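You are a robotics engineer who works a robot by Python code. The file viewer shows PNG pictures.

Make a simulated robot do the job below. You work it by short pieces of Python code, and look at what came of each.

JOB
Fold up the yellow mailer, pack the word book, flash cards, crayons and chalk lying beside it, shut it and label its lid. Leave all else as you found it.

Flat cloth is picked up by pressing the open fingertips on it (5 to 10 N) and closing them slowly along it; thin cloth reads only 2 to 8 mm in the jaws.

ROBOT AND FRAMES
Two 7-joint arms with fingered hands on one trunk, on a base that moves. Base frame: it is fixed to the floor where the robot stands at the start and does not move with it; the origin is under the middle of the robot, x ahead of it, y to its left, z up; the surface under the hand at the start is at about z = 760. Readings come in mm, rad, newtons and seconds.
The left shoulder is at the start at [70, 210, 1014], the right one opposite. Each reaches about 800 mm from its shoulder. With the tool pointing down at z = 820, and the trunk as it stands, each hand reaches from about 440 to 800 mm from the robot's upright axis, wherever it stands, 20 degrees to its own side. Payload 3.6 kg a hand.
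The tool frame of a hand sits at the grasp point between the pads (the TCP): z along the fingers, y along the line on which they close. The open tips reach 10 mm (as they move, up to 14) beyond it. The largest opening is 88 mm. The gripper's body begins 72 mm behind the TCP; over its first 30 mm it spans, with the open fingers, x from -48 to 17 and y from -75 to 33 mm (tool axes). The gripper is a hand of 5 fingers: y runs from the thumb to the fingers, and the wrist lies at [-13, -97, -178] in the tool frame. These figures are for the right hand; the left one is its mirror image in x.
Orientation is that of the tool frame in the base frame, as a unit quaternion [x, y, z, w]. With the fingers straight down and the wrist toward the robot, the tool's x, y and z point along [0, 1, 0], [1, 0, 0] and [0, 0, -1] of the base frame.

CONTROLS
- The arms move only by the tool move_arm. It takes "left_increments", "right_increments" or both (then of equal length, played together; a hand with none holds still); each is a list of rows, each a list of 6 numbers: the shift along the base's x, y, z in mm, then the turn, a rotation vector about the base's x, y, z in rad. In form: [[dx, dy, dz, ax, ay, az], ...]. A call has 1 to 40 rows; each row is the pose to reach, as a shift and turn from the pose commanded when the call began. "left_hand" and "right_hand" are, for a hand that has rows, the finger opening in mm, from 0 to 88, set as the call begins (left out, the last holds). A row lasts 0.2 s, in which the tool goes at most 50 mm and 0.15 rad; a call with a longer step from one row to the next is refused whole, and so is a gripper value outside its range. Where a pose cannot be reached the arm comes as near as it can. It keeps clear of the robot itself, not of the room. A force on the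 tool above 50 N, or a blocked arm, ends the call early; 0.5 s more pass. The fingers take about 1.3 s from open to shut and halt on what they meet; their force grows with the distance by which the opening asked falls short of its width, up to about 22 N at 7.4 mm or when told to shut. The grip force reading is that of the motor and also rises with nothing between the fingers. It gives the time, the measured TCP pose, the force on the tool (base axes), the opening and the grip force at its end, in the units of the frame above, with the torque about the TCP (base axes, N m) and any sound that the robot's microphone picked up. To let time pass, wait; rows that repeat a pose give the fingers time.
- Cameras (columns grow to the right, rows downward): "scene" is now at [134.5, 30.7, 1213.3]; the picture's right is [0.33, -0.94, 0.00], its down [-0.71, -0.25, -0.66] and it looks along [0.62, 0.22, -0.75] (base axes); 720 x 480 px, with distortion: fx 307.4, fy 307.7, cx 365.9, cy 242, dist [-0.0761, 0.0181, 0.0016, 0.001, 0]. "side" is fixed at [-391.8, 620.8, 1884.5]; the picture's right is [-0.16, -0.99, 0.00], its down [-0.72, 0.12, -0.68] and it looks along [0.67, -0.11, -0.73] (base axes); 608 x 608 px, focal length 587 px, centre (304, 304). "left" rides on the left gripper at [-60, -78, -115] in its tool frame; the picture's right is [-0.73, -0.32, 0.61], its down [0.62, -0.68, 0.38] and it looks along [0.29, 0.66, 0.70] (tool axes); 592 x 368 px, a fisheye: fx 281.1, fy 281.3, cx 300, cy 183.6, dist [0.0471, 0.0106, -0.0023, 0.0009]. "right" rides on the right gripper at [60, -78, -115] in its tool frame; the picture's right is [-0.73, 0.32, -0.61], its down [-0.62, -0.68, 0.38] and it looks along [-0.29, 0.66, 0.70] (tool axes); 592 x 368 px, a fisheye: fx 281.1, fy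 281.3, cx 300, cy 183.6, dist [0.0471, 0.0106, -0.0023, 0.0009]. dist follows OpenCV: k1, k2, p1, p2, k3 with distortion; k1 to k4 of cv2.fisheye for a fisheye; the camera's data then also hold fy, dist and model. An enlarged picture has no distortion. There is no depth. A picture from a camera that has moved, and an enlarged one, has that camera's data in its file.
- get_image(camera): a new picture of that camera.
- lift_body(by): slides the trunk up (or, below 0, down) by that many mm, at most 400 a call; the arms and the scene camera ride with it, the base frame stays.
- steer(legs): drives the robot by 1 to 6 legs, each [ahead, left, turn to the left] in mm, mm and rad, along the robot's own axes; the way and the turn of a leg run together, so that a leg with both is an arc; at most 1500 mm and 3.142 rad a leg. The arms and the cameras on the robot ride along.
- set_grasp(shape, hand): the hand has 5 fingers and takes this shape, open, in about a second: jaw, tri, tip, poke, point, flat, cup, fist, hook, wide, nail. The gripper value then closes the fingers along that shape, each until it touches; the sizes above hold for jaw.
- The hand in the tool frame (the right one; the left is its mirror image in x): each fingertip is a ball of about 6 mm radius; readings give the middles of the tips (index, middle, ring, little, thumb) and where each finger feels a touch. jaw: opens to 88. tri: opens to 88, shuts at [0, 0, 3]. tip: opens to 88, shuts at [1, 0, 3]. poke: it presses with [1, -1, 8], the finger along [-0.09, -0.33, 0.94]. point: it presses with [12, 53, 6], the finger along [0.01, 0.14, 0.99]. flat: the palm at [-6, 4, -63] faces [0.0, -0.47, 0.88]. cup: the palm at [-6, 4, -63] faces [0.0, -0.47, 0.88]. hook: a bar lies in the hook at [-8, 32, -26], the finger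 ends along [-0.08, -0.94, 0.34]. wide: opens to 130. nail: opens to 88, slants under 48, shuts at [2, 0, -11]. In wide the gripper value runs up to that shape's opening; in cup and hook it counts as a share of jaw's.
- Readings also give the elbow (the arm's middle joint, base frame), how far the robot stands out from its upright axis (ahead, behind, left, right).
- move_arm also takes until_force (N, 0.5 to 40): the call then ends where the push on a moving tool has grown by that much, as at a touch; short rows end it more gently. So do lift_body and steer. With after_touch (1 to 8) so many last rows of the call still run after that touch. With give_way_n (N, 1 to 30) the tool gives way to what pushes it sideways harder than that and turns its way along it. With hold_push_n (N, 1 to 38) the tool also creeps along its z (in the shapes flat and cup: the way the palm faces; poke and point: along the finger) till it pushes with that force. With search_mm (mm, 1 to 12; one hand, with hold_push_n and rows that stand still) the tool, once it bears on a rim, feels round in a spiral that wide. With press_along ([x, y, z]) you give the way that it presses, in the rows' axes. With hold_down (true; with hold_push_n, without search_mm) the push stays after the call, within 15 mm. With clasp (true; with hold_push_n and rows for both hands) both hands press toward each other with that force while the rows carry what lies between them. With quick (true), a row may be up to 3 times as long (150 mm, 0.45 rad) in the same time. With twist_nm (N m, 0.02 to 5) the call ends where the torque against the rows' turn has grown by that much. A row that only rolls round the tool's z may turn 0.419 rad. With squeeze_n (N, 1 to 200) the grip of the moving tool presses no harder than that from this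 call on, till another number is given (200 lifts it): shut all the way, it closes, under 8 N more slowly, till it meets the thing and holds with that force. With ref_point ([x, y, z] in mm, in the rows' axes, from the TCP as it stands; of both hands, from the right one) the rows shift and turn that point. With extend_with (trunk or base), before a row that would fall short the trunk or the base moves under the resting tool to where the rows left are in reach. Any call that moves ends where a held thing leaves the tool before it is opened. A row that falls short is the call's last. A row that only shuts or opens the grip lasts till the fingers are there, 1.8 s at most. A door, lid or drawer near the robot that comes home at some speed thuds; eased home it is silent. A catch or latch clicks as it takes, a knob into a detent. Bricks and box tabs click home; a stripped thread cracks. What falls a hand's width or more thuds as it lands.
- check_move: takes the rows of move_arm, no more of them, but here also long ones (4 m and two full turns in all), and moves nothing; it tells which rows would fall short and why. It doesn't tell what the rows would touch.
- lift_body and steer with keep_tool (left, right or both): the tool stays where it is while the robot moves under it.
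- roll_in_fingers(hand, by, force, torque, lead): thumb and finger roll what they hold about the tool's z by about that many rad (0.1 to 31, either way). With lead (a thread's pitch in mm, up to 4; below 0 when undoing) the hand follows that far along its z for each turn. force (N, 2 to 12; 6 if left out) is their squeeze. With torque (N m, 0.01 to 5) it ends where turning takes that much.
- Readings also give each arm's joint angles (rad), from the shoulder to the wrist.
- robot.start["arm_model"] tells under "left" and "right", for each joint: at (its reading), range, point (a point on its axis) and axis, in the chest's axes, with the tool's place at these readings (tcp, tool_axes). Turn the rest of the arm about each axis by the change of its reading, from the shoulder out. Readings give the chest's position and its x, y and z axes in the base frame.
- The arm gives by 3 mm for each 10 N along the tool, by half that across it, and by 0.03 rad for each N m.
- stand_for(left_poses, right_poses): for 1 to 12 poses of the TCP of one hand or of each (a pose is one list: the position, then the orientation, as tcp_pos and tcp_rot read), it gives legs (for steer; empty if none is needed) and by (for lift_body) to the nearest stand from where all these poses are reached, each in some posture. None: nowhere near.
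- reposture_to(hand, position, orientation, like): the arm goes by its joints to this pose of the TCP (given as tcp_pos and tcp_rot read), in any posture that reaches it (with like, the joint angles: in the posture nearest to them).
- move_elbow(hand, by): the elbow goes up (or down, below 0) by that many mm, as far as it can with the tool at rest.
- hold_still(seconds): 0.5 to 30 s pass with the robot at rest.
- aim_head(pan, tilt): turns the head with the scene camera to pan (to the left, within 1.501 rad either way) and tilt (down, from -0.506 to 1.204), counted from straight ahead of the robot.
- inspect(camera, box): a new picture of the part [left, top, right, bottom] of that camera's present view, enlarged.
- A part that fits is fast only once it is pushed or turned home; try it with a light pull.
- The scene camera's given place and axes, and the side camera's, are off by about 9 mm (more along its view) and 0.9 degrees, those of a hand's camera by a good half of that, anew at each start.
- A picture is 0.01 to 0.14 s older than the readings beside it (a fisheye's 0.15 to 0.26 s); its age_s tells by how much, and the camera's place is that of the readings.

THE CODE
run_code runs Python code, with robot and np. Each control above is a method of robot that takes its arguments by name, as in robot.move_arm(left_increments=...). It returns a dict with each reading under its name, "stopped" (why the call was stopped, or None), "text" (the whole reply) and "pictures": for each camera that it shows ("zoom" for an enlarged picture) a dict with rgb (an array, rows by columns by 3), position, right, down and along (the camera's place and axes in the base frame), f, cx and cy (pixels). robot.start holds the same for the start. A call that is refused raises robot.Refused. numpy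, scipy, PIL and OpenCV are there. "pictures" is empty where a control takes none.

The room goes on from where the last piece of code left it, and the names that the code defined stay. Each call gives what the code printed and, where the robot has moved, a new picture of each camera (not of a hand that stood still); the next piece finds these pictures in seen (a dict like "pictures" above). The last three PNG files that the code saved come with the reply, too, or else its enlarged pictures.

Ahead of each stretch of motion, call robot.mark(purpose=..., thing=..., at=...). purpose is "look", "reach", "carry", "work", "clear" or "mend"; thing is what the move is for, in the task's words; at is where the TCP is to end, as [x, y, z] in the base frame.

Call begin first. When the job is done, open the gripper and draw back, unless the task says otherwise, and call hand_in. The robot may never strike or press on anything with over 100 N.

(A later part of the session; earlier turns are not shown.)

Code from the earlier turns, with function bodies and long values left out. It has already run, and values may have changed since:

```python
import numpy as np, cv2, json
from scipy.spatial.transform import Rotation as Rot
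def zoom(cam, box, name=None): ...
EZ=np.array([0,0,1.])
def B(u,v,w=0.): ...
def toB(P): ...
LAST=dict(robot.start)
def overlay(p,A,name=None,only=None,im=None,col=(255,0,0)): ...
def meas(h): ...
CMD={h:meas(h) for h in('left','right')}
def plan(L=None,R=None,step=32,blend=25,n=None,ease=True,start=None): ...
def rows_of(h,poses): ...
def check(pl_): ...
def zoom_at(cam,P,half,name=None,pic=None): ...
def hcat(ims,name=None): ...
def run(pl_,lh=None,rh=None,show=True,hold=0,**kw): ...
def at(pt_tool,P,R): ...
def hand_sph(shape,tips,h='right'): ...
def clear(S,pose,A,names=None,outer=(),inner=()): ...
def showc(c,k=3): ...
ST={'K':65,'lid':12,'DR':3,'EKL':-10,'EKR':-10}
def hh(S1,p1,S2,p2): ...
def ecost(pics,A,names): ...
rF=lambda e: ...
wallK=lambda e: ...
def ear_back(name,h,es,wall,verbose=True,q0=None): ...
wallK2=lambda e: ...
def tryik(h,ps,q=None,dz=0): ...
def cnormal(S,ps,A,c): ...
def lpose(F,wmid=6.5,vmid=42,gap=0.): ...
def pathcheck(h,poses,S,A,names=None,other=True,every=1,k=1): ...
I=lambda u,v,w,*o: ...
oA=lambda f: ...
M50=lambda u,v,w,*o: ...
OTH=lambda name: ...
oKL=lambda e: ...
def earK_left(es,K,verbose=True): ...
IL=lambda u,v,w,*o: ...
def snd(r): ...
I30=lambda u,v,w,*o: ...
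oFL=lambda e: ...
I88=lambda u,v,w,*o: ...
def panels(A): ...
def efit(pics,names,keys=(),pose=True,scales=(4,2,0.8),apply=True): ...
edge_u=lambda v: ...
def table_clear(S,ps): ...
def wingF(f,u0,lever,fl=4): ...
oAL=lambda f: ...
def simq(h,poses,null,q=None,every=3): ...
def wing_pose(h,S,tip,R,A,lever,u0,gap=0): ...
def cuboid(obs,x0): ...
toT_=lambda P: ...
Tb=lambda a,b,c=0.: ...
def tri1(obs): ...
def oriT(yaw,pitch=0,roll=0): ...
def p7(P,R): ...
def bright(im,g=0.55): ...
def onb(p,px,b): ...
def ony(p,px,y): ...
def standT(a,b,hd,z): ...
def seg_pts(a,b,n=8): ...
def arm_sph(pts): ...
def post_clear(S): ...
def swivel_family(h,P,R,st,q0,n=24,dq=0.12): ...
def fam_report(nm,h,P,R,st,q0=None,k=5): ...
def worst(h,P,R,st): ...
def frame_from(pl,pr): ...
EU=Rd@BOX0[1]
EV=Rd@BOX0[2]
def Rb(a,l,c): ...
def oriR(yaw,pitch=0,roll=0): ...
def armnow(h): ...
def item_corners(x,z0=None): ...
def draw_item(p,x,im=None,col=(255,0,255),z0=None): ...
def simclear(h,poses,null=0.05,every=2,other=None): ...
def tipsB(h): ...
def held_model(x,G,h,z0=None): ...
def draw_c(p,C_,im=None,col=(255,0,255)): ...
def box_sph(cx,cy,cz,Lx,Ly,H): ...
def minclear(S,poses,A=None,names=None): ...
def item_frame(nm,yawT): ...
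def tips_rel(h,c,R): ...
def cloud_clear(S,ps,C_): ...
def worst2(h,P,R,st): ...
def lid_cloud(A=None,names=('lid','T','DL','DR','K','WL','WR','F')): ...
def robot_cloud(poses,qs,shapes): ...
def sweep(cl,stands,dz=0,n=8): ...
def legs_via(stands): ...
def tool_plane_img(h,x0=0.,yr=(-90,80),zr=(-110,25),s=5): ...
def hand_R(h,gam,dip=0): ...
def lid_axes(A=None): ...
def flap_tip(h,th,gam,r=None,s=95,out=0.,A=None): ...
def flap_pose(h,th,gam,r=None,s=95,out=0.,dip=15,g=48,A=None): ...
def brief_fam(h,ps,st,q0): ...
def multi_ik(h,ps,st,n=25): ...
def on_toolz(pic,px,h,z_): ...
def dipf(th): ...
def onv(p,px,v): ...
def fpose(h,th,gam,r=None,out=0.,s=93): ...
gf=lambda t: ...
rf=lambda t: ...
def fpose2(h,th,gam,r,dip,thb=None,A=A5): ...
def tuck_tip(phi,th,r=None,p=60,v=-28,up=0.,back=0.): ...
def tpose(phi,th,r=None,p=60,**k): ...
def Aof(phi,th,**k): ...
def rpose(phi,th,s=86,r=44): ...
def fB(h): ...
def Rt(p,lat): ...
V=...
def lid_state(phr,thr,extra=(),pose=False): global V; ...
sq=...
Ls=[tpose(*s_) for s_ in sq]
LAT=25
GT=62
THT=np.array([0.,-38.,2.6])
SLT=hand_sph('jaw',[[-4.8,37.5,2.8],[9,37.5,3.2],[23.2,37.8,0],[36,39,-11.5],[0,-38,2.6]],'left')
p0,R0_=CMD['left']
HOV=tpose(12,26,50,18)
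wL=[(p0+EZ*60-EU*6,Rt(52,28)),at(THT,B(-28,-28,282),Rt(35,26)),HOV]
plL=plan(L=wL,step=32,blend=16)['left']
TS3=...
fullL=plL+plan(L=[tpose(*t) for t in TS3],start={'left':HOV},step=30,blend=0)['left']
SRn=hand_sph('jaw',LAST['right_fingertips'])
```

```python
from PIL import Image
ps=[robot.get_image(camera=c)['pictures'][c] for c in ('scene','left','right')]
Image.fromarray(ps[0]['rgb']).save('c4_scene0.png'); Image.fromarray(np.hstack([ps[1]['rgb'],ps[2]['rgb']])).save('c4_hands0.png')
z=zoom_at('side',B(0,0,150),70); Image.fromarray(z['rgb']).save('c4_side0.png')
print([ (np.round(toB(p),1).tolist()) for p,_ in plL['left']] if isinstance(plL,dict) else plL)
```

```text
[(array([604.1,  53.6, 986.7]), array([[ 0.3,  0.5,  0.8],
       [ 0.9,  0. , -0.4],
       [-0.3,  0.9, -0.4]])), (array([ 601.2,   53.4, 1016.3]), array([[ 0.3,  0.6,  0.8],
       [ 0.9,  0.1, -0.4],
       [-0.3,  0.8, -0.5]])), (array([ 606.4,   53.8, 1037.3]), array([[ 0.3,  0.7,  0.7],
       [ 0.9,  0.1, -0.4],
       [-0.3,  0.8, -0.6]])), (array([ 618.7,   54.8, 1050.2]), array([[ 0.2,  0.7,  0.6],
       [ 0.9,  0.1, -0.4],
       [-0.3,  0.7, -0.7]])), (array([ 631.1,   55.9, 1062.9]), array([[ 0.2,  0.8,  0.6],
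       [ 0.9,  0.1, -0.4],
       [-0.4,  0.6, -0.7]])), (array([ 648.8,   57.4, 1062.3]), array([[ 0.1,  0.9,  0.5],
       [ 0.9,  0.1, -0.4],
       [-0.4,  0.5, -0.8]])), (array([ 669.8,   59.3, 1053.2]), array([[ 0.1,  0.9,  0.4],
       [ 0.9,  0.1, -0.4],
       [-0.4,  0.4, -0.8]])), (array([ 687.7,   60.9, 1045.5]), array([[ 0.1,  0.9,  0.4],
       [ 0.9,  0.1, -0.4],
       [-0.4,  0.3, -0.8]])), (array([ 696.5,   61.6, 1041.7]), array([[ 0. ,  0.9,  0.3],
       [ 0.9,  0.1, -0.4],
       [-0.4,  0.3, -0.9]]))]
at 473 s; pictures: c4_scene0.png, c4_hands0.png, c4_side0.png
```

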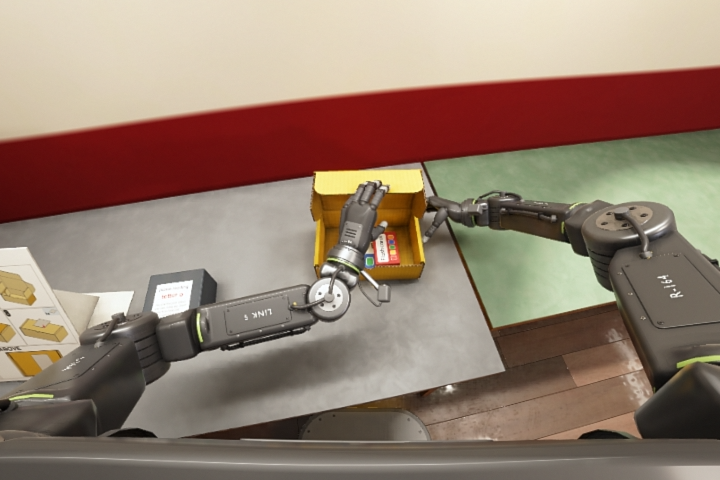

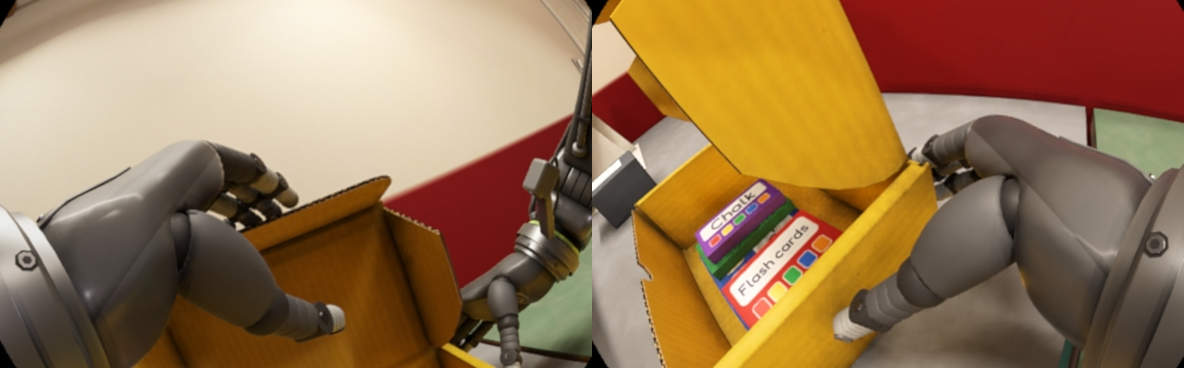

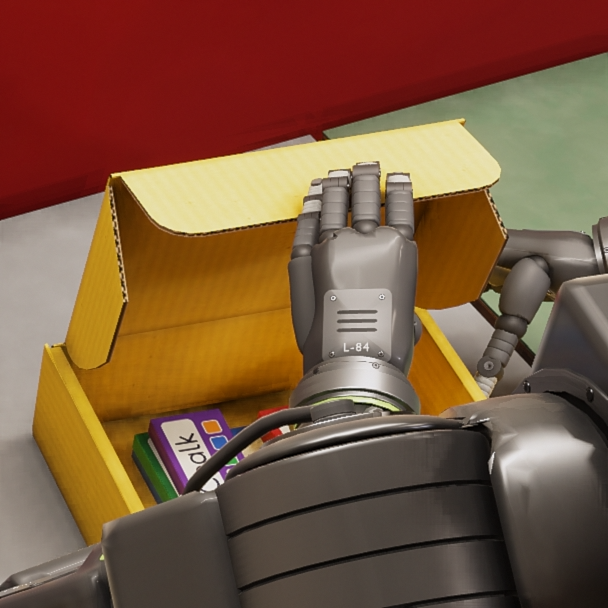

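```python
p0,R0=CMD['left']
W=[(p0+EZ*58-EU*8,Rt(52,28)), at(THT,B(-30,-28,292),Rt(33,26)), at(THT,B(0,-28,300),Rt(22,25)), HOV]
plL=plan(L=W,step=30,blend=25)
print(len(plL['left']))
for ps in plL['left']:
    th=toB(ps[0]+ps[1]@THT)
    print(np.round(th,0), [ (t,round(clear(SLT,ps,Aof(11.6,t),['T','lid'])[0][0])) for t in (66,50,40,35,28)])
check(plL)
print(toB(HOV[0]+HOV[1]@THT))
```

```text
11
[-47. -28. 187.] [(66, 9), (50, -7), (40, 1), (35, 7), (28, 15)]
[-53. -28. 214.] [(66, 31), (50, 11), (40, 0), (35, -1), (28, 5)]
[-54. -28. 238.] [(66, 32), (50, 31), (40, 20), (35, 16), (28, 11)]
[-48. -28. 255.] [(66, 31), (50, 32), (40, 34), (35, 29), (28, 22)]
[-41. -28. 270.] [(66, 36), (50, 29), (40, 32), (35, 35), (28, 35)]
[-32. -28. 285.] [(66, 45), (50, 32), (40, 30), (35, 31), (28, 35)]
[-21. -28. 294.] [(66, 51), (50, 35), (40, 28), (35, 27), (28, 28)]
[ -6. -28. 297.] [(66, 54), (50, 36), (40, 26), (35, 22), (28, 19)]
[  9. -28. 288.] [(66, 49), (50, 31), (40, 19), (35, 13), (28, 6)]
[ 21. -28. 273.] [(66, 37), (50, 24), (40, 14), (35, 9), (28, 2)]
[ 27. -28. 266.] [(66, 31), (50, 20), (40, 12), (35, 8), (28, 2)]
check: every row is in reach
left fingertips at the last pose, as now bent (base frame): [[734.0, 58.0, 1053.0], [735.0, 71.0, 1046.0], [736.0, 84.0, 1044.0], [734.0, 101.0, 1049.0], [663.0, 56.0, 1027.0]]
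[ 27.5 -28.  265.5]
at 473 s; pictures: scene, side
```

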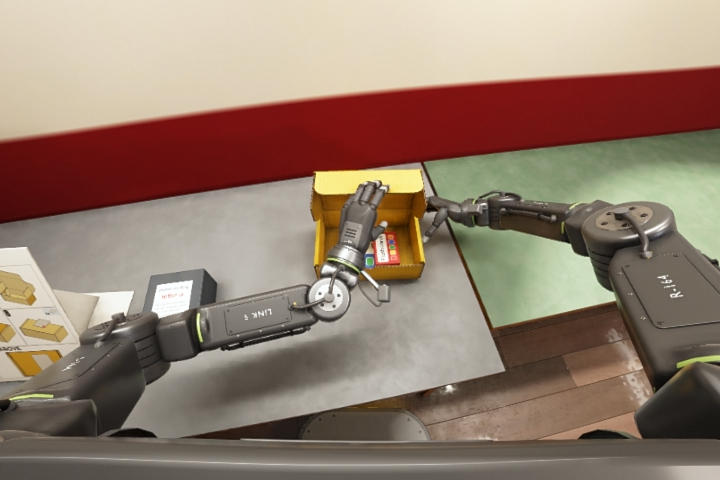

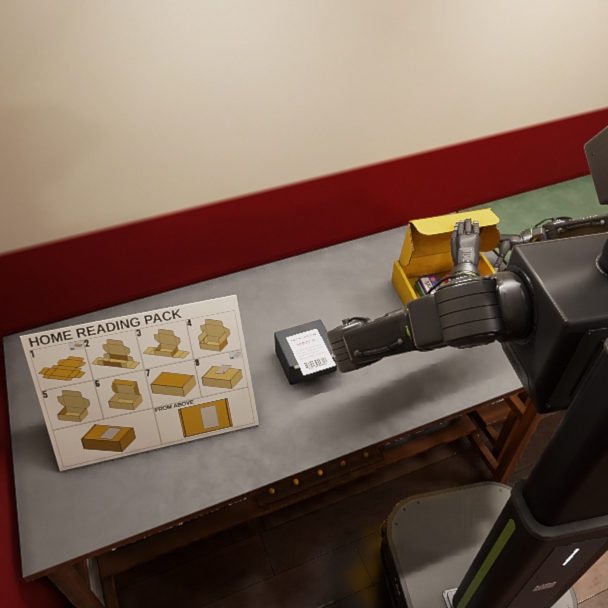

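```python
robot.mark(purpose='reach',thing='tuck flap of the mailer lid',at=[float(x) for x in HOV[0]])
r=run(plL,lh=GT)
lid_state((0,24),(16,72))
hcat([overlay(V[0],ST,only=['lid','T','DL','DR']),overlay(V[2],ST,only=['lid','T','DL','DR']),overlay(V[3],ST,only=['lid','T','DL','DR'])],'c4_a.png')
```

```text
t=475.5 stop=None
 left B[ 64.1 -28.4 280.7] F[ 0.1 -0.1  0.2] gap 64.0 gf 0.0 q[1.0, 0.38, -1.07, 1.82, 0.32, -1.2, 1.34]
 right B[  42.5 -115.    52.9] F[ 0.4 -0.1 -0.3] gap 88.8 gf 0.0 q[1.21, 0.5, -2.16, 0.83, 0.39, 0.77, 2.1]
   left off target [ 1.2 -1.5  1.2] rot 0.003
[(np.float64(1.57), np.float64(12.0), np.float64(44.0)), (np.float64(1.64), np.float64(12.0), np.float64(48.0)), (np.float64(1.76), np.float64(14.0), np.float64(40.0))]
efit {'lid': 17.38, 'T': 43.14, 'DL': 83.1, 'DR': 82.38} inliers 524/1232
phi 12.6 T 43.1
thumb [ 28.2 -29.3 266.7] [0.1, -38.5, 2.4] F [-0.5 -0.1  1.4] [0.1 0.1 0. ] touch []
at 476 s; pictures: scene, left, side, c4_a.png
```

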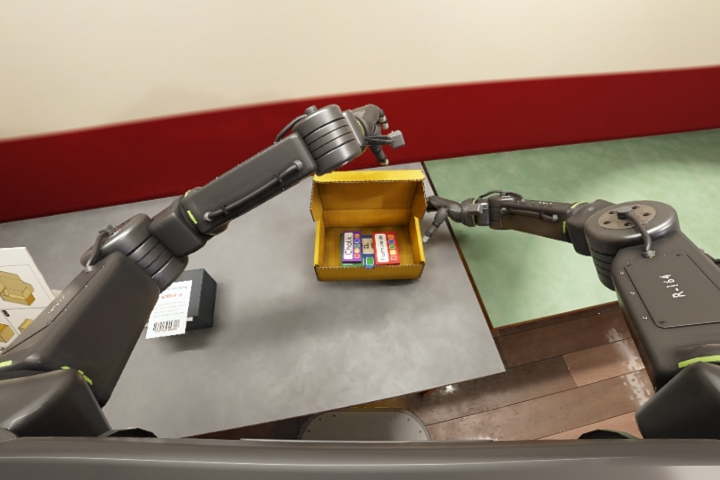

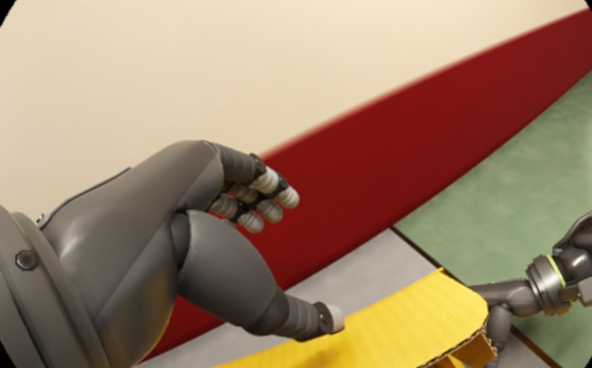

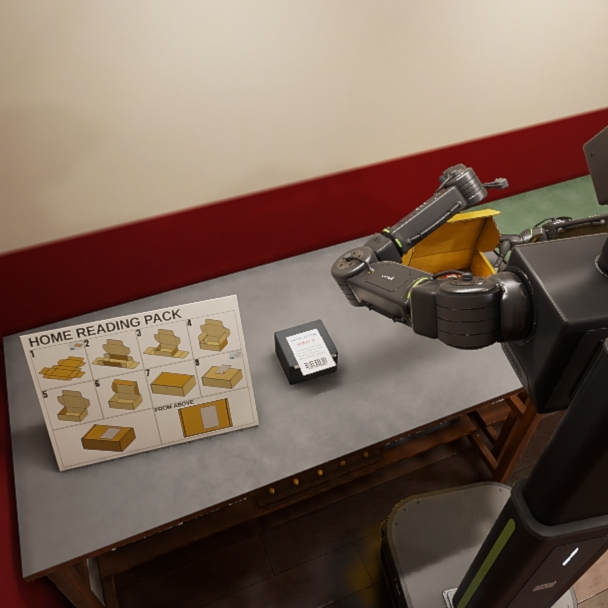

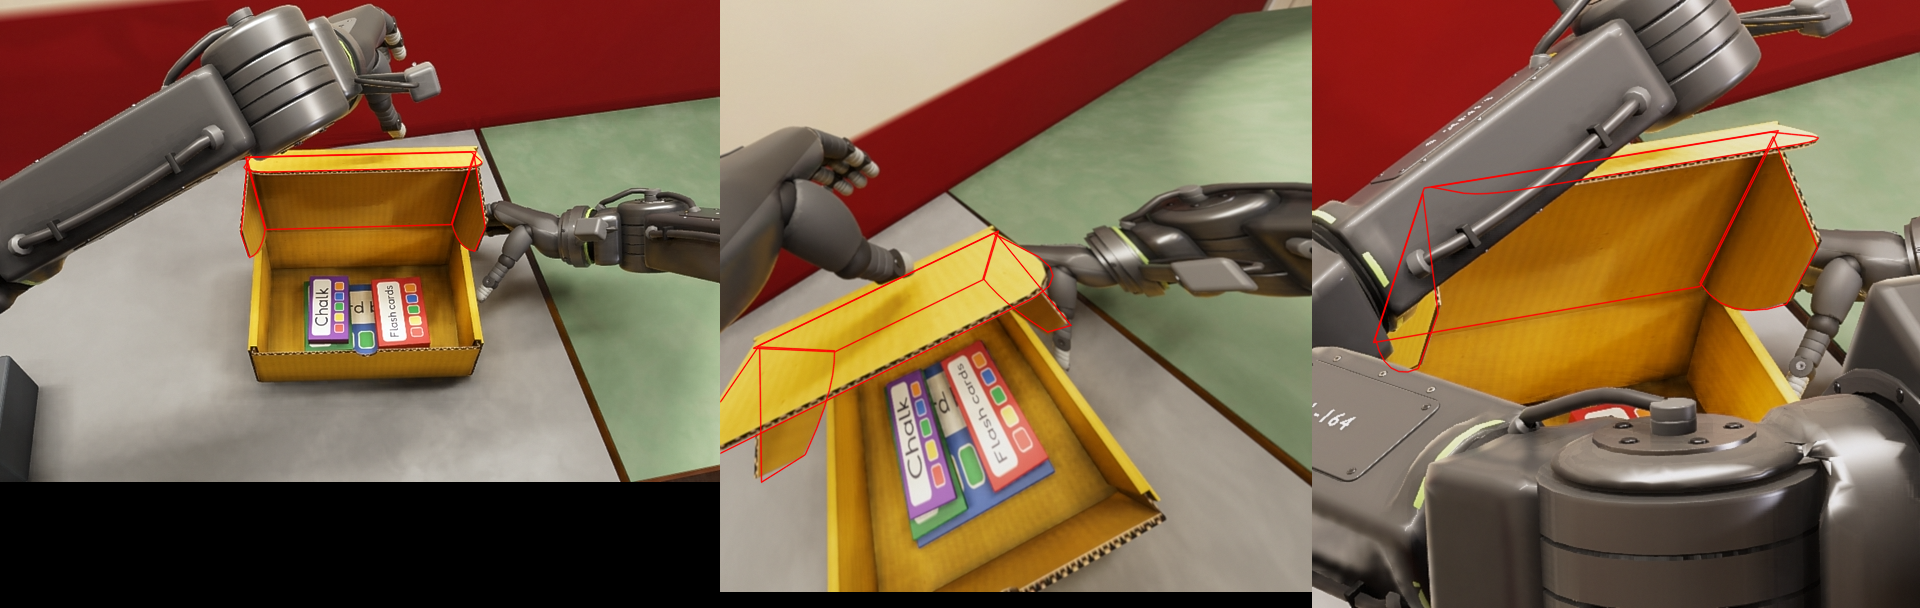

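```python
for (ph,th,r_,p_) in TS3:
    ps=tpose(ph,th,r_,p_); A=Aof(ph,th)
    print((ph,th,r_,p_),np.round(toB(ps[0]),0),showc(clear(SLT,ps,A,['lid','T','F','DL','DR','WL','WR','SL','SR'],outer=('lid',)),4))
plA=plan(L=[tpose(*t) for t in TS3[1:7]],step=14,blend=8)
print(len(plA['left'])); check(plA)
```

```text
(12, 40, 50, 14) [ 54. -27. 270.] T-thumb0 1 @(351,-28); lid-thumb0 44 @(301,-28); DR-thumb0 90 @(295,-108); DL-palm10 114 @(295,108)
(12, 55, 49.5, 6) [ 47. -27. 254.] T-thumb0 1 @(351,-28); lid-ring6 37 @(301,-6); DR-index6 85 @(295,-108); DL-palm10 101 @(295,108)
(12, 70, 49, -4) [ 42. -27. 236.] T-thumb0 1 @(350,-28); lid-ring6 21 @(298,-6); DR-index6 75 @(295,-108); DL-palm10 87 @(295,108)
(12, 85, 48.5, -14) [ 40. -27. 216.] T-thumb0 1 @(349,-28); lid-ring6 10 @(274,-6); DR-index6 71 @(283,-108); DL-palm10 75 @(295,108)
(13, 97, 48, -22) [ 37. -27. 200.] T-thumb0 1 @(349,-28); lid-ring6 2 @(255,-6); DL-palm11 68 @(295,108); DR-index6 70 @(262,-108)
(20, 98, 48, -18) [ 22. -27. 191.] lid-ring6 -0 @(251,-6); T-thumb0 1 @(349,-28); DL-palm11 67 @(295,108); DR-index6 69 @(258,-108)
(35, 98, 48, -3) [ -6. -27. 171.] lid-ring6 -0 @(251,-6); T-thumb0 1 @(348,-28); DL-palm11 67 @(295,108); DR-index6 69 @(258,-108)
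(50, 99, 48, 12) [-27. -27. 144.] lid-ring6 0 @(250,-6); T-thumb0 1 @(348,-28); F-thumb0 55 @(-152,-28); DL-palm11 67 @(295,108)
(60, 100, 48, 22) [-37. -27. 124.] lid-ring6 0 @(249,-6); T-thumb0 1 @(348,-28); F-thumb0 27 @(-152,-28); DL-palm11 66 @(295,108)
(68, 100, 48, 30) [-42. -27. 107.] lid-ring6 0 @(249,-6); T-thumb0 1 @(348,-28); F-thumb0 6 @(-152,-28); DL-palm11 66 @(295,108)
27
check: every row is in reach
left fingertips at the last pose, as now bent (base frame): [[667.0, 52.0, 931.0], [666.0, 65.0, 923.0], [665.0, 78.0, 922.0], [665.0, 95.0, 926.0], [592.0, 50.0, 932.0]]
at 476 s; pictures: scene, side
```

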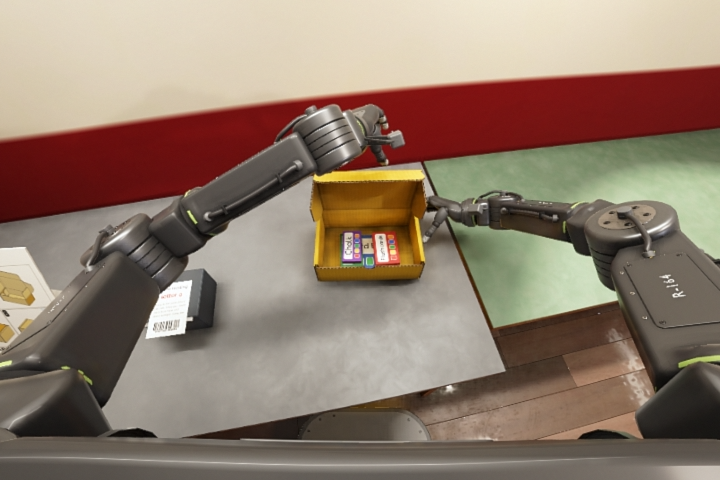

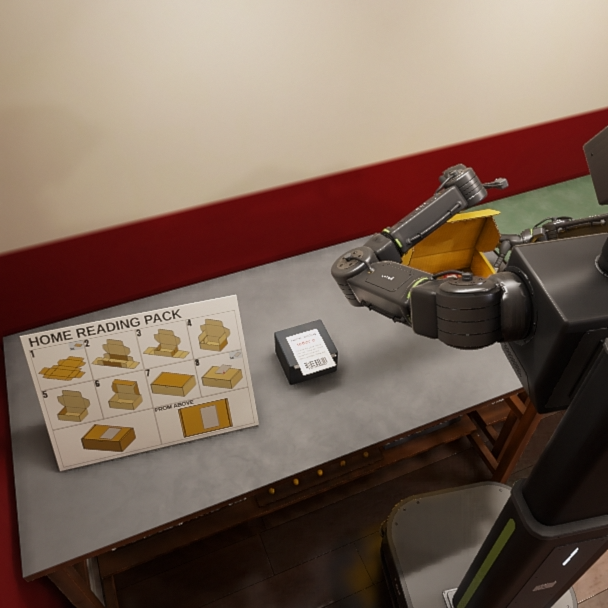

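```python
plA=plan(L=[tpose(*t) for t in TS3[1:6]],step=14,blend=8)
robot.mark(purpose='work',thing='tuck flap of the mailer lid',at=[float(x) for x in plA['left'][-1][0]])
r=run(plA)
lid_state((8,32),(72,116))
hcat([overlay(V[0],ST,only=['lid','T','DL','DR']),overlay(V[1],ST,only=['lid','T','DL','DR']),overlay(V[2],ST,only=['lid','T','DL','DR'])],'c4_b.png')
```

```text
t=480.1 stop=None
 left B[ 22.2 -29.3 189.3] F[-1.3  1.   5.3] gap 61.7 gf 0.1 q[1.15, 0.38, -1.27, 1.54, 1.0, -1.2, 1.35]
 right B[  42.1 -114.7   53.2] F[-0.3  0.  -0.3] gap 88.8 gf 0.0 q[1.2, 0.49, -2.16, 0.81, 0.39, 0.78, 2.1]
 {'left_touch': [None, None, None, None, [1.9, -35.2, 4.6]]}
   left off target [ 0.1 -2.4 -1.3] rot 0.007
[(np.float64(1.78), np.float64(26.0), np.float64(92.0)), (np.float64(1.81), np.float64(26.0), np.float64(88.0)), (np.float64(1.93), np.float64(26.0), np.float64(84.0))]
efit {'lid': 30.34, 'T': 92.28, 'DL': 85.32, 'DR': 78.72} inliers 494/1232
phi 25.6 T 92.3
thumb [-14.  -28.7 199.3] [1.1, -37.6, 1.5] F [-0.5 -0.1  1.4] [0.1 0.1 0. ] touch [None, None, None, None, [-12.73858878382572, -29.326303917705093, 195.58377707435102]]
at 480 s; pictures: scene, left, side, c4_b.png
```

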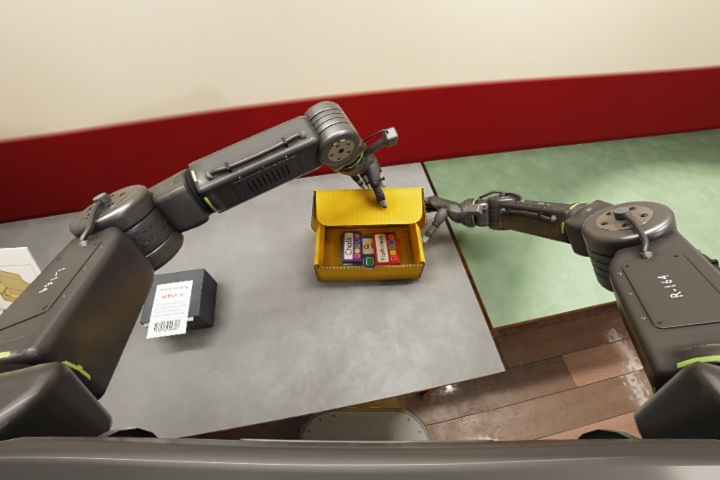

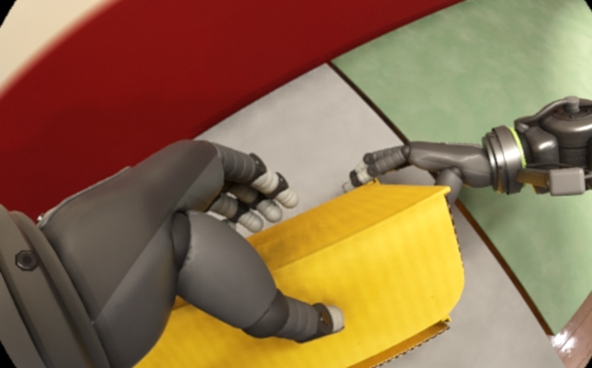

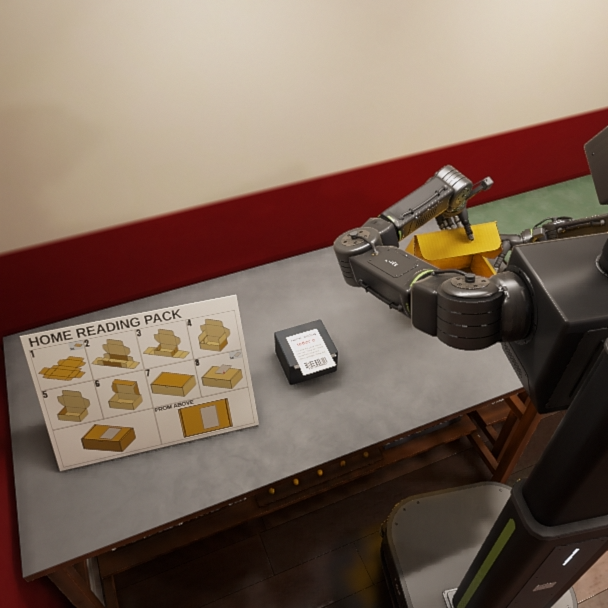

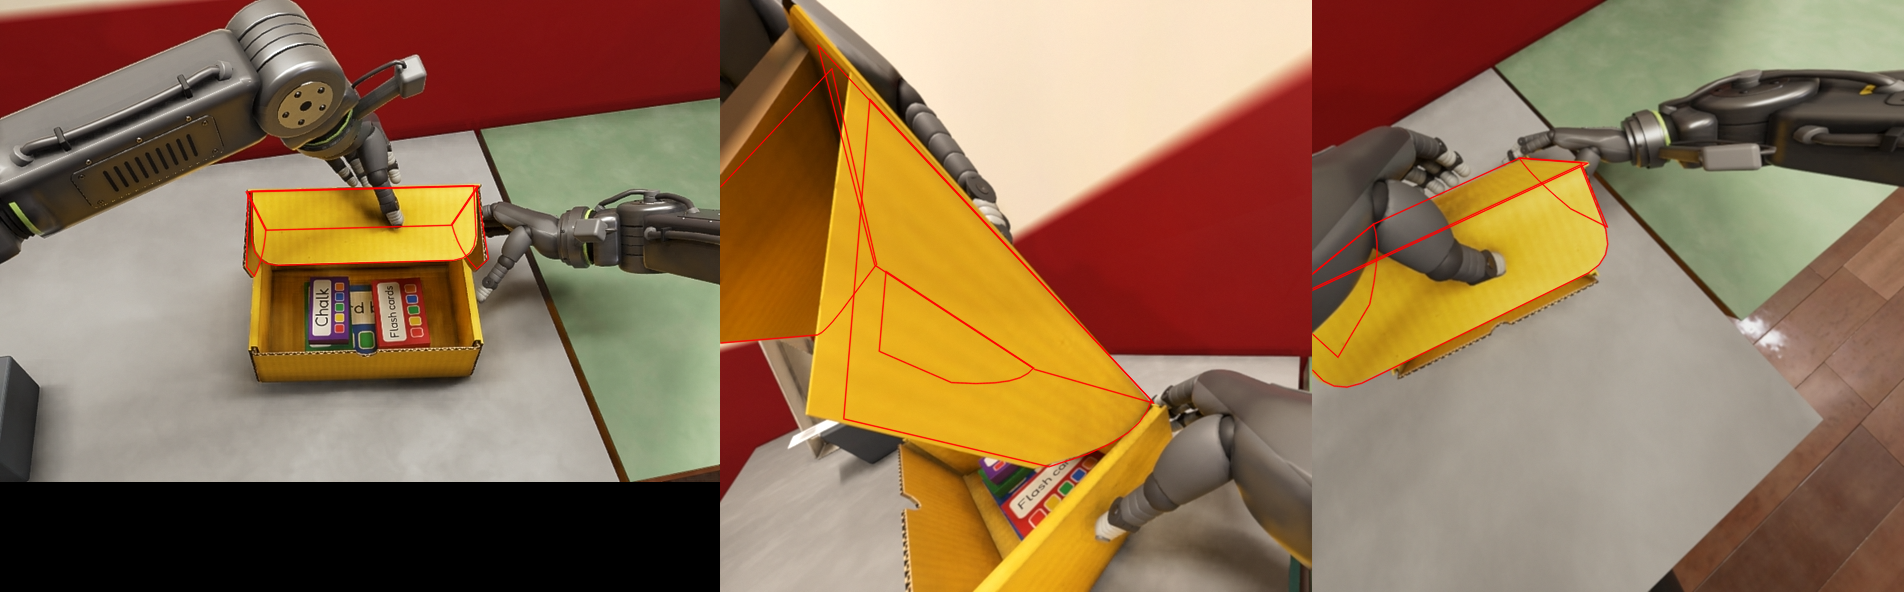

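```python
from scipy.optimize import brentq
LAST.pop('left_mean force',None); LAST.pop('right_mean force',None)
def pitch_for(ph,th,r_,gap=0.):
    A=Aof(ph,th)
    f=lambda p_: clear(SLT[:28],tpose(ph,th,r_,p_),A,['lid'],outer=('lid',))[0][0]-gap
    return brentq(f,ph-75,ph-20)
print('now',showc(clear(SLT,meas('left'),ST,['lid','T'],outer=('lid',)),4))
for r_ in (34,40):
  for ph,th in [(26,92),(32,97),(40,99),(50,100),(60,100),(68,100),(73,100),(76,99)]:
    p_=pitch_for(ph,th,r_); ps=tpose(ph,th,r_,p_); A=Aof(ph,th)
    print((ph,th,r_,round(p_,1)),np.round(toB(ps[0]),0),showc(clear(SLT,ps,A,['lid','T','F'],outer=('lid',)),3))
print(LAST['left_joints'] if 'left_joints' in LAST else [k for k in LAST])
print([ (j['range']) for j in robot.start['arm_model']['left']['joints']] if 'joints' in robot.start['arm_model']['left'] else robot.start['arm_model']['left'].keys())
```

```text
now T-thumb0 -1 @(335,-30); lid-ring6 9 @(248,-8)
(26, 92, 34, -25.9) [ 18. -27. 186.] lid-ring6 0 @(245,-6); T-thumb0 1 @(335,-28); F-thumb0 134 @(-152,-28)
(32, 97, 34, -19.5) [  8. -27. 176.] lid-ring6 0 @(242,-6); T-thumb0 1 @(335,-28); F-thumb0 117 @(-152,-28)
(40, 99, 34, -11.5) [ -4. -27. 164.] lid-ring6 -0 @(241,-6); T-thumb0 1 @(334,-28); F-thumb0 95 @(-152,-28)
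(50, 100, 34, -1.5) [-18. -27. 147.] lid-ring6 -0 @(240,-6); T-thumb0 1 @(334,-28); F-thumb0 68 @(-152,-28)
(60, 100, 34, 8.4) [-29. -27. 128.] lid-ring6 0 @(240,-6); T-thumb0 1 @(334,-28); F-thumb0 41 @(-152,-28)
(68, 100, 34, 16.4) [-35. -27. 112.] lid-ring6 0 @(240,-6); T-thumb0 1 @(334,-28); F-thumb0 19 @(-152,-28)
(73, 100, 34, 21.3) [-38. -27. 102.] lid-ring6 -0 @(240,-6); T-thumb0 1 @(334,-28); F-thumb0 7 @(-152,-28)
(76, 99, 34, 24.3) [-40. -27.  96.] lid-ring6 0 @(240,-6); F-thumb0 1 @(-152,-28); T-thumb0 1 @(334,-28)
(26, 92, 40, -20.4) [ 14. -27. 187.] lid-ring6 0 @(249,-6); T-thumb0 1 @(341,-28); F-thumb0 129 @(-152,-28)
(32, 97, 40, -14.0) [  5. -27. 176.] lid-ring6 -0 @(245,-6); T-thumb0 1 @(341,-28); F-thumb0 111 @(-152,-28)
(40, 99, 40, -6.0) [ -8. -27. 163.] lid-ring6 0 @(244,-6); T-thumb0 1 @(340,-28); F-thumb0 89 @(-152,-28)
(50, 100, 40, 3.9) [-21. -27. 145.] lid-ring6 0 @(243,-6); T-thumb0 1 @(340,-28); F-thumb0 62 @(-152,-28)
(60, 100, 40, 13.9) [-32. -27. 126.] lid-ring6 -0 @(243,-6); T-thumb0 1 @(340,-28); F-thumb0 35 @(-152,-28)
(68, 100, 40, 21.8) [-38. -27. 110.] lid-ring6 0 @(243,-6); T-thumb0 1 @(340,-28); F-thumb0 13 @(-152,-28)
(73, 100, 40, 26.8) [-41. -27.  99.] lid-ring6 -0 @(243,-6); T-thumb0 1 @(340,-28); F-thumb0 2 @(-152,-28)
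(76, 99, 40, 29.8) [-42. -27.  93.] F-thumb1 -2 @(-152,-24); lid-ring6 -0 @(243,-6); T-thumb0 1 @(340,-28)
['stopped', 'text', 'clock', 'left_tcp_pos', 'left_tcp_rot', 'left_force', 'left_ft_torque', 'left_finger_gap', 'left_grip_force', 'left_shape', 'left_fingertips', 'left_joint angles', 'left_elbow', 'right_tcp_pos', 'right_tcp_rot', 'right_force', 'right_ft_torque', 'right_finger_gap', 'right_grip_force', 'right_shape', 'right_fingertips', 'right_joint angles', 'right_elbow', 'trunk travel left (down, up)', 'robot x, y, heading', 'stands out', 'chest position', 'chest axes', 'head pan, tilt', 'pictures', 'arm_model', "left joints allow a turn about the tool's z of", "right joints allow a turn about the tool's z of", 'left_still pressing with', 'left_touch', 'right_touch', 'stopped in row 5 (right hand)', 'stopped in row 4 (right hand)', 'right_still pressing with', 'stopped in row 7 (right hand)', 'heard', 'stopped in row 8 (left hand)', 'stopped in row 2 (left hand)', 'stopped in row 3 (left hand)', 'stopped in row 4 (left hand)', 'stopped in row 1 (right hand)', 'stopped in row 10 (right hand)', 'stopped in row 15 (right hand)', 'stopped in row 9 (right hand)']
dict_keys(['at', 'range', 'point', 'axis', 'slides', 'tcp', 'tool_axes'])
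at 480 s; pictures: none, as the robot has not moved
```

```python
TS4=[(27,94,34.5,-21),(33,97.5,35,-17.5),(40,99,35,-10.5),(50,100,35,-0.5),(58,100,35,7.5)]
plA=plan(L=[tpose(*t) for t in TS4],step=11,blend=6)
print(len(plA['left'])); c=check(plA)
if 'every row' in c['text']:
    robot.mark(purpose='work',thing='mailer lid',at=[float(x) for x in plA['left'][-1][0]])
    r=run(plA)
    lid_state((46,68),(84,112),pose=False)
    hcat([overlay(V[0],ST,only=['lid','T','DL','DR','F']),overlay(V[1],ST,only=['lid','T','DL','DR','F']),overlay(V[2],ST,only=['lid','T','DL','DR','F'])],'c4_c.png')
```

```text
18
check: every row is in reach
left fingertips at the last pose, as now bent (base frame): [[646.0, 50.0, 898.0], [645.0, 63.0, 891.0], [644.0, 76.0, 889.0], [644.0, 93.0, 894.0], [571.0, 48.0, 886.0]]
t=484.3 stop=None
 left B[-26.1 -27.9 133.3] F[-3.1  0.1  5.4] gap 61.3 gf 0.1 q[0.92, 0.48, -1.43, 1.89, 0.2, -1.11, 1.7]
 right B[  42.  -114.7   53.4] F[ 0.7 -0.9  0.2] gap 88.8 gf 0.1 q[1.2, 0.49, -2.16, 0.82, 0.39, 0.78, 2.1]
 {'left_touch': [None, [11.5, 36.7, 8.3], [24.0, 36.6, 1.9], None, [-0.5, -37.0, 4.0]]}
   left off target [ 1.5 -1.   1.3] rot 0.010
[(np.float64(2.28), np.float64(60.0), np.float64(84.0)), (np.float64(2.28), np.float64(62.0), np.float64(84.0)), (np.float64(2.28), np.float64(62.0), np.float64(88.0))]
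efit {'lid': 60.85, 'T': 81.18, 'DL': 70.52, 'DR': 78.98} inliers 304/1232
phi 56.1 T 81.2
thumb [-66.6 -28.5 126.3] [-0.2, -41.0, 1.8] F [-3.1  0.1  5.4] [ 0.7 -0.9  0.2] touch [None, [11.942804767396755, -21.137131855185274, 125.93422478806451], [11.862363678003156, -7.106998006382748, 126.54157428861788], None, [-62.350429685604695, -29.72583814332428, 124.97015072066176]]
at 484 s; pictures: scene, left, side, c4_c.png
```

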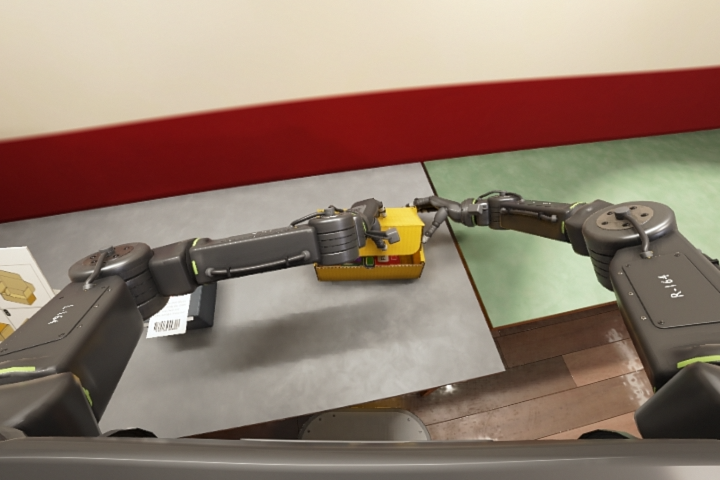

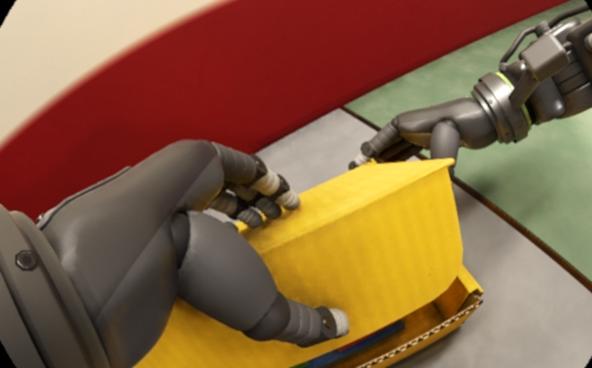

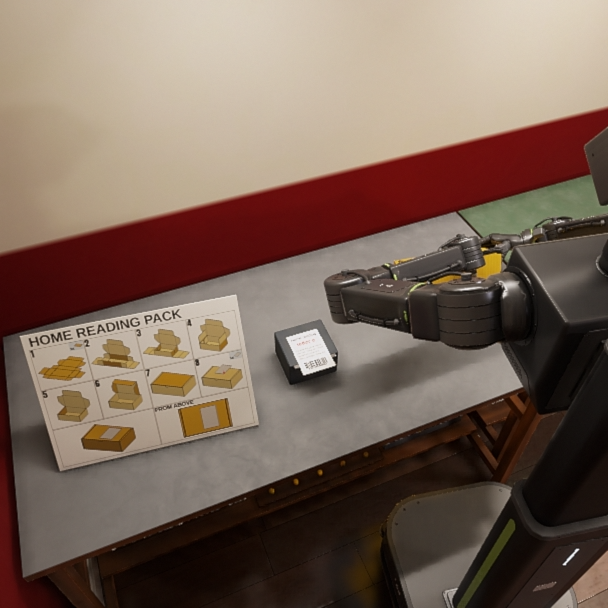

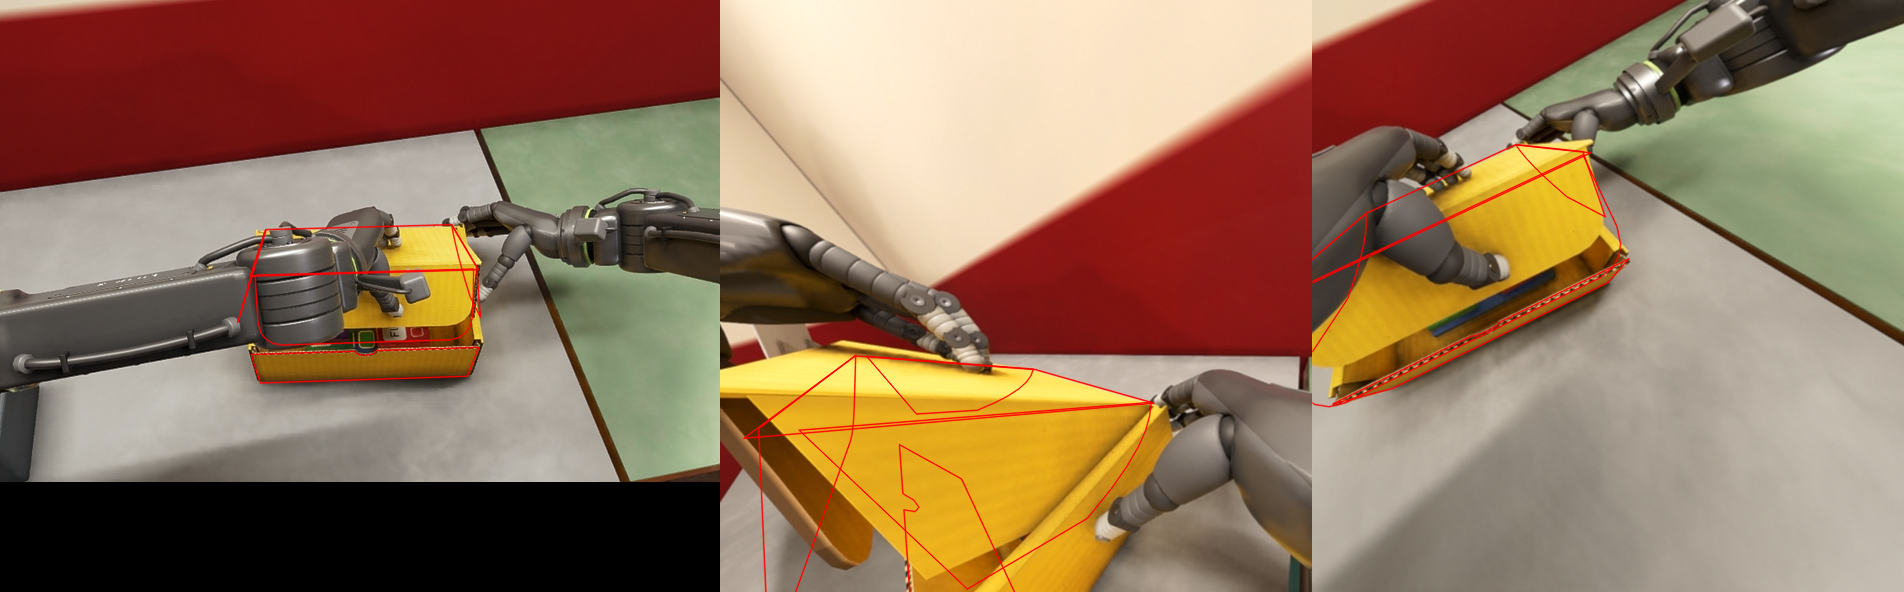

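```python
ST.update(DL=86,DR=86)
res=[]
for K in (84,87,90,93):
    for ph in np.arange(42,60,2.):
        for t in np.arange(84,112,4.):
            A=dict(ST); A.update(K=K,lid=ph+90-K,T=t); res.append((round(ecost(V,A,['lid','T','DR']),2),K,ph,t))
res.sort(); print(res[:6])
_,K,ph,t=res[0]; ST.update(K=K,lid=ph+90-K,T=t)
efit(V,['K','F','WL','WR','lid','T','DR'],keys=('K','lid','T','DR','F'),pose=False); print('phi',ST['K']+ST['lid']-90,ST['T'])
hcat([overlay(V[0],ST,only=['lid','T','DR','F','WR']),overlay(V[1],ST,only=['lid','T','DR','F','WR']),overlay(V[2],ST,only=['lid','T','DR','F','WR'])],'c4_d.png')
hcat([V[0]['rgb'],V[1]['rgb'],V[2]['rgb']],'c4_d2.png')
```

```text
[(np.float64(1.98), 90, np.float64(50.0), np.float64(100.0)), (np.float64(1.98), 90, np.float64(52.0), np.float64(100.0)), (np.float64(1.99), 90, np.float64(54.0), np.float64(104.0)), (np.float64(2.0), 93, np.float64(50.0), np.float64(104.0)), (np.float64(2.03), 90, np.float64(50.0), np.float64(96.0)), (np.float64(2.03), 93, np.float64(54.0), np.float64(108.0))]
efit {'K': 89.66, 'lid': 50.93, 'T': 99.03, 'DR': 84.32, 'F': 85.77} inliers 372/1028
phi 50.58899835048305 99.03241187215437
at 484 s; pictures: c4_d.png, c4_d2.png
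```

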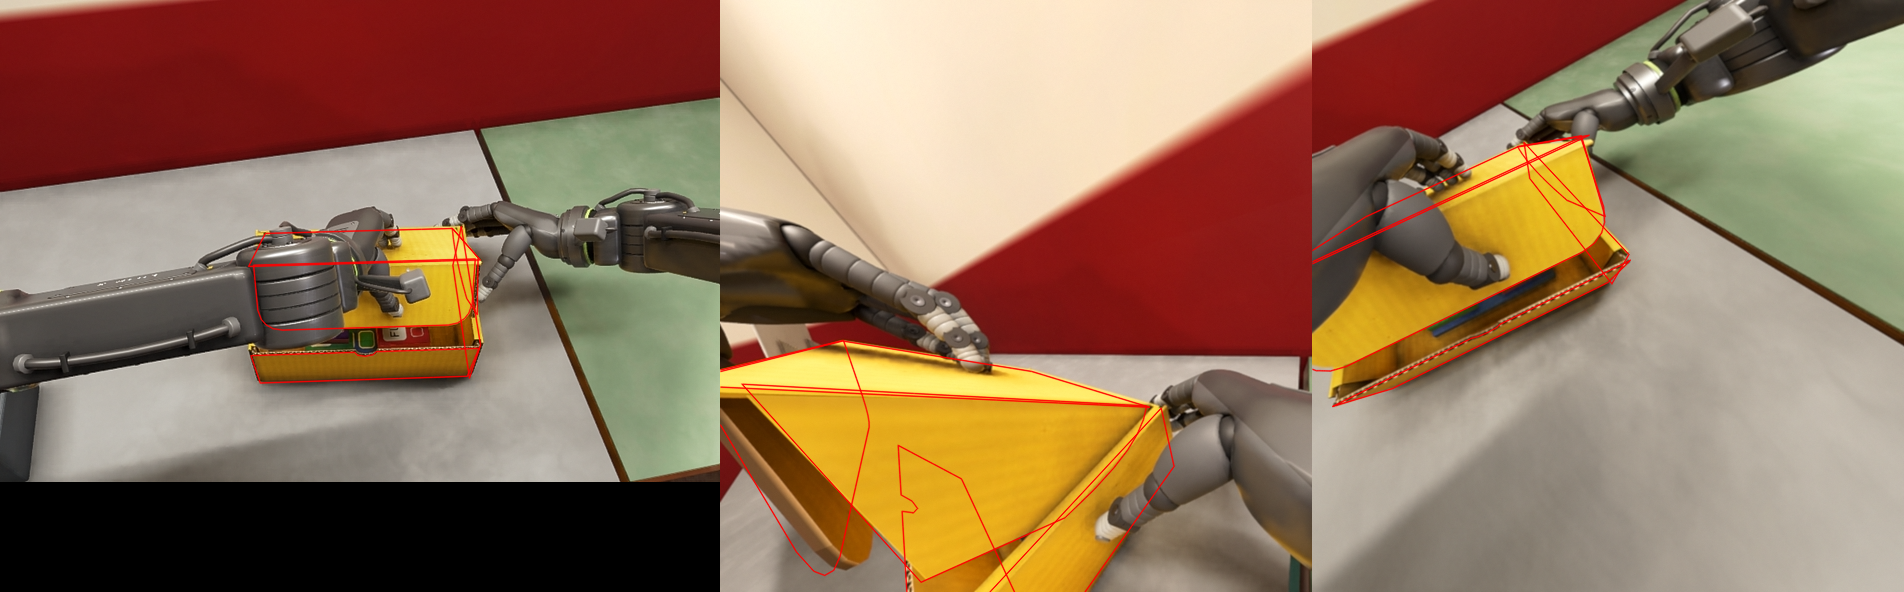

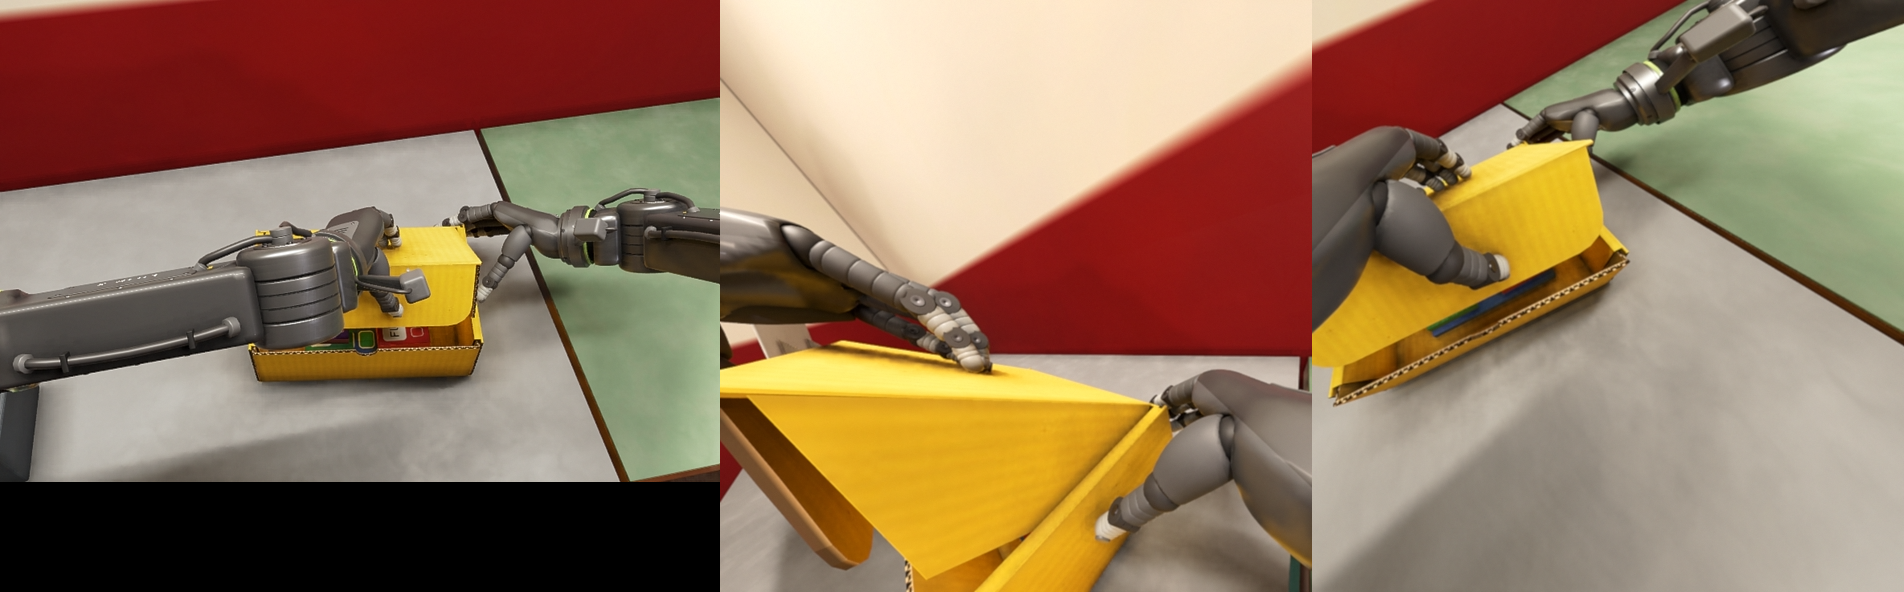

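```python
ST.update(K=89.7,lid=51.5+90-89.7,T=104,F=86)
hg,al,no=lid_axes(); print(hg,al,no)
tp=toB(tipsB('left')); print(tp); print('s',(tp-hg)@al,'n',(tp-hg)@no)
print(LAST['left_fingertips'])
SL2=hand_sph('jaw',LAST['left_fingertips'],'left')
print(showc(clear(SL2,meas('left'),ST,['lid','T','F'],outer=('lid','T')),3))
def rot_about(ps,P,ang):
    Rm=Rot.from_rotvec(-EV*np.radians(ang)).as_matrix(); return (P+Rm@(ps[0]-P),Rm@ps[1])
HG=B(*hg)
m0=meas('left')
for d in (8,12,15,17,19,21):
    ps=rot_about(m0,HG,d); A=Aof(51.5+d,104)
    Pn=panels(A); tip=Pn['T'][0]
    print(d,showc(clear(SL2,ps,A,['lid','T','F']),3),'tuck low',np.round(tip[tip[:,2].argmin()],1),'thumb',np.round(toB(ps[0]+ps[1]@np.array(LAST['left_fingertips'][4])),1))
z=zoom('left',[330,180,560,368],'c4_e.png')
```

```text
[76.9  0.  75. ] [-0.8  0.   0.6] [0.6 0.  0.8]
[[  7.4 -33.3 137.3]
 [ 11.9 -20.8 132.2]
 [ 14.2  -7.8 130. ]
 [ 10.5   8.  133.5]
 [-66.6 -28.5 126.3]]
s [ 93.1  86.5  83.3  88.3 144.2] n [  5.5   4.3   4.1   4.5 -49.2]
[[-4.5, 33.8, 2.6], [9.2, 37.5, 2.5], [22.1, 39.4, -0.7], [34.8, 36.1, -10.8], [-0.2, -41.0, 1.8]]
T-ring6 -72 @(312,-8); lid-thumb0 -56 @(296,-29); F-thumb0 47 @(-152,-29)
8 lid-ring6 -2 @(235,-8); T-thumb0 -1 @(349,-29); F-thumb0 26 @(-152,-29) tuck low [-70.9  81.   83.3] thumb [-72.3 -28.5 105.8]
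12 lid-ring6 -2 @(235,-8); T-thumb0 -1 @(349,-29); F-thumb0 15 @(-152,-29) tuck low [-71.2  81.   72.9] thumb [-74.1 -28.5  95.4]
15 lid-ring6 -2 @(235,-8); T-thumb0 -1 @(349,-29); F-thumb0 7 @(-152,-29) tuck low [-70.9  81.   65.2] thumb [-74.9 -28.5  87.4]
17 lid-ring6 -2 @(235,-8); T-thumb0 -1 @(349,-29); F-thumb0 3 @(-152,-29) tuck low [-70.5  81.   60. ] thumb [-75.3 -28.5  82.1]
19 lid-ring6 -2 @(235,-8); T-thumb0 -1 @(349,-29); F-thumb0 -1 @(-152,-29) tuck low [-69.9  81.   54.9] thumb [-75.4 -28.5  76.8]
21 lid-ring6 -2 @(235,-8); F-thumb1 -2 @(-152,-24); T-thumb0 -1 @(349,-29) tuck low [-69.2  81.   49.8] thumb [-75.4 -28.5  71.5]
at 484 s; pictures: c4_e.png
```

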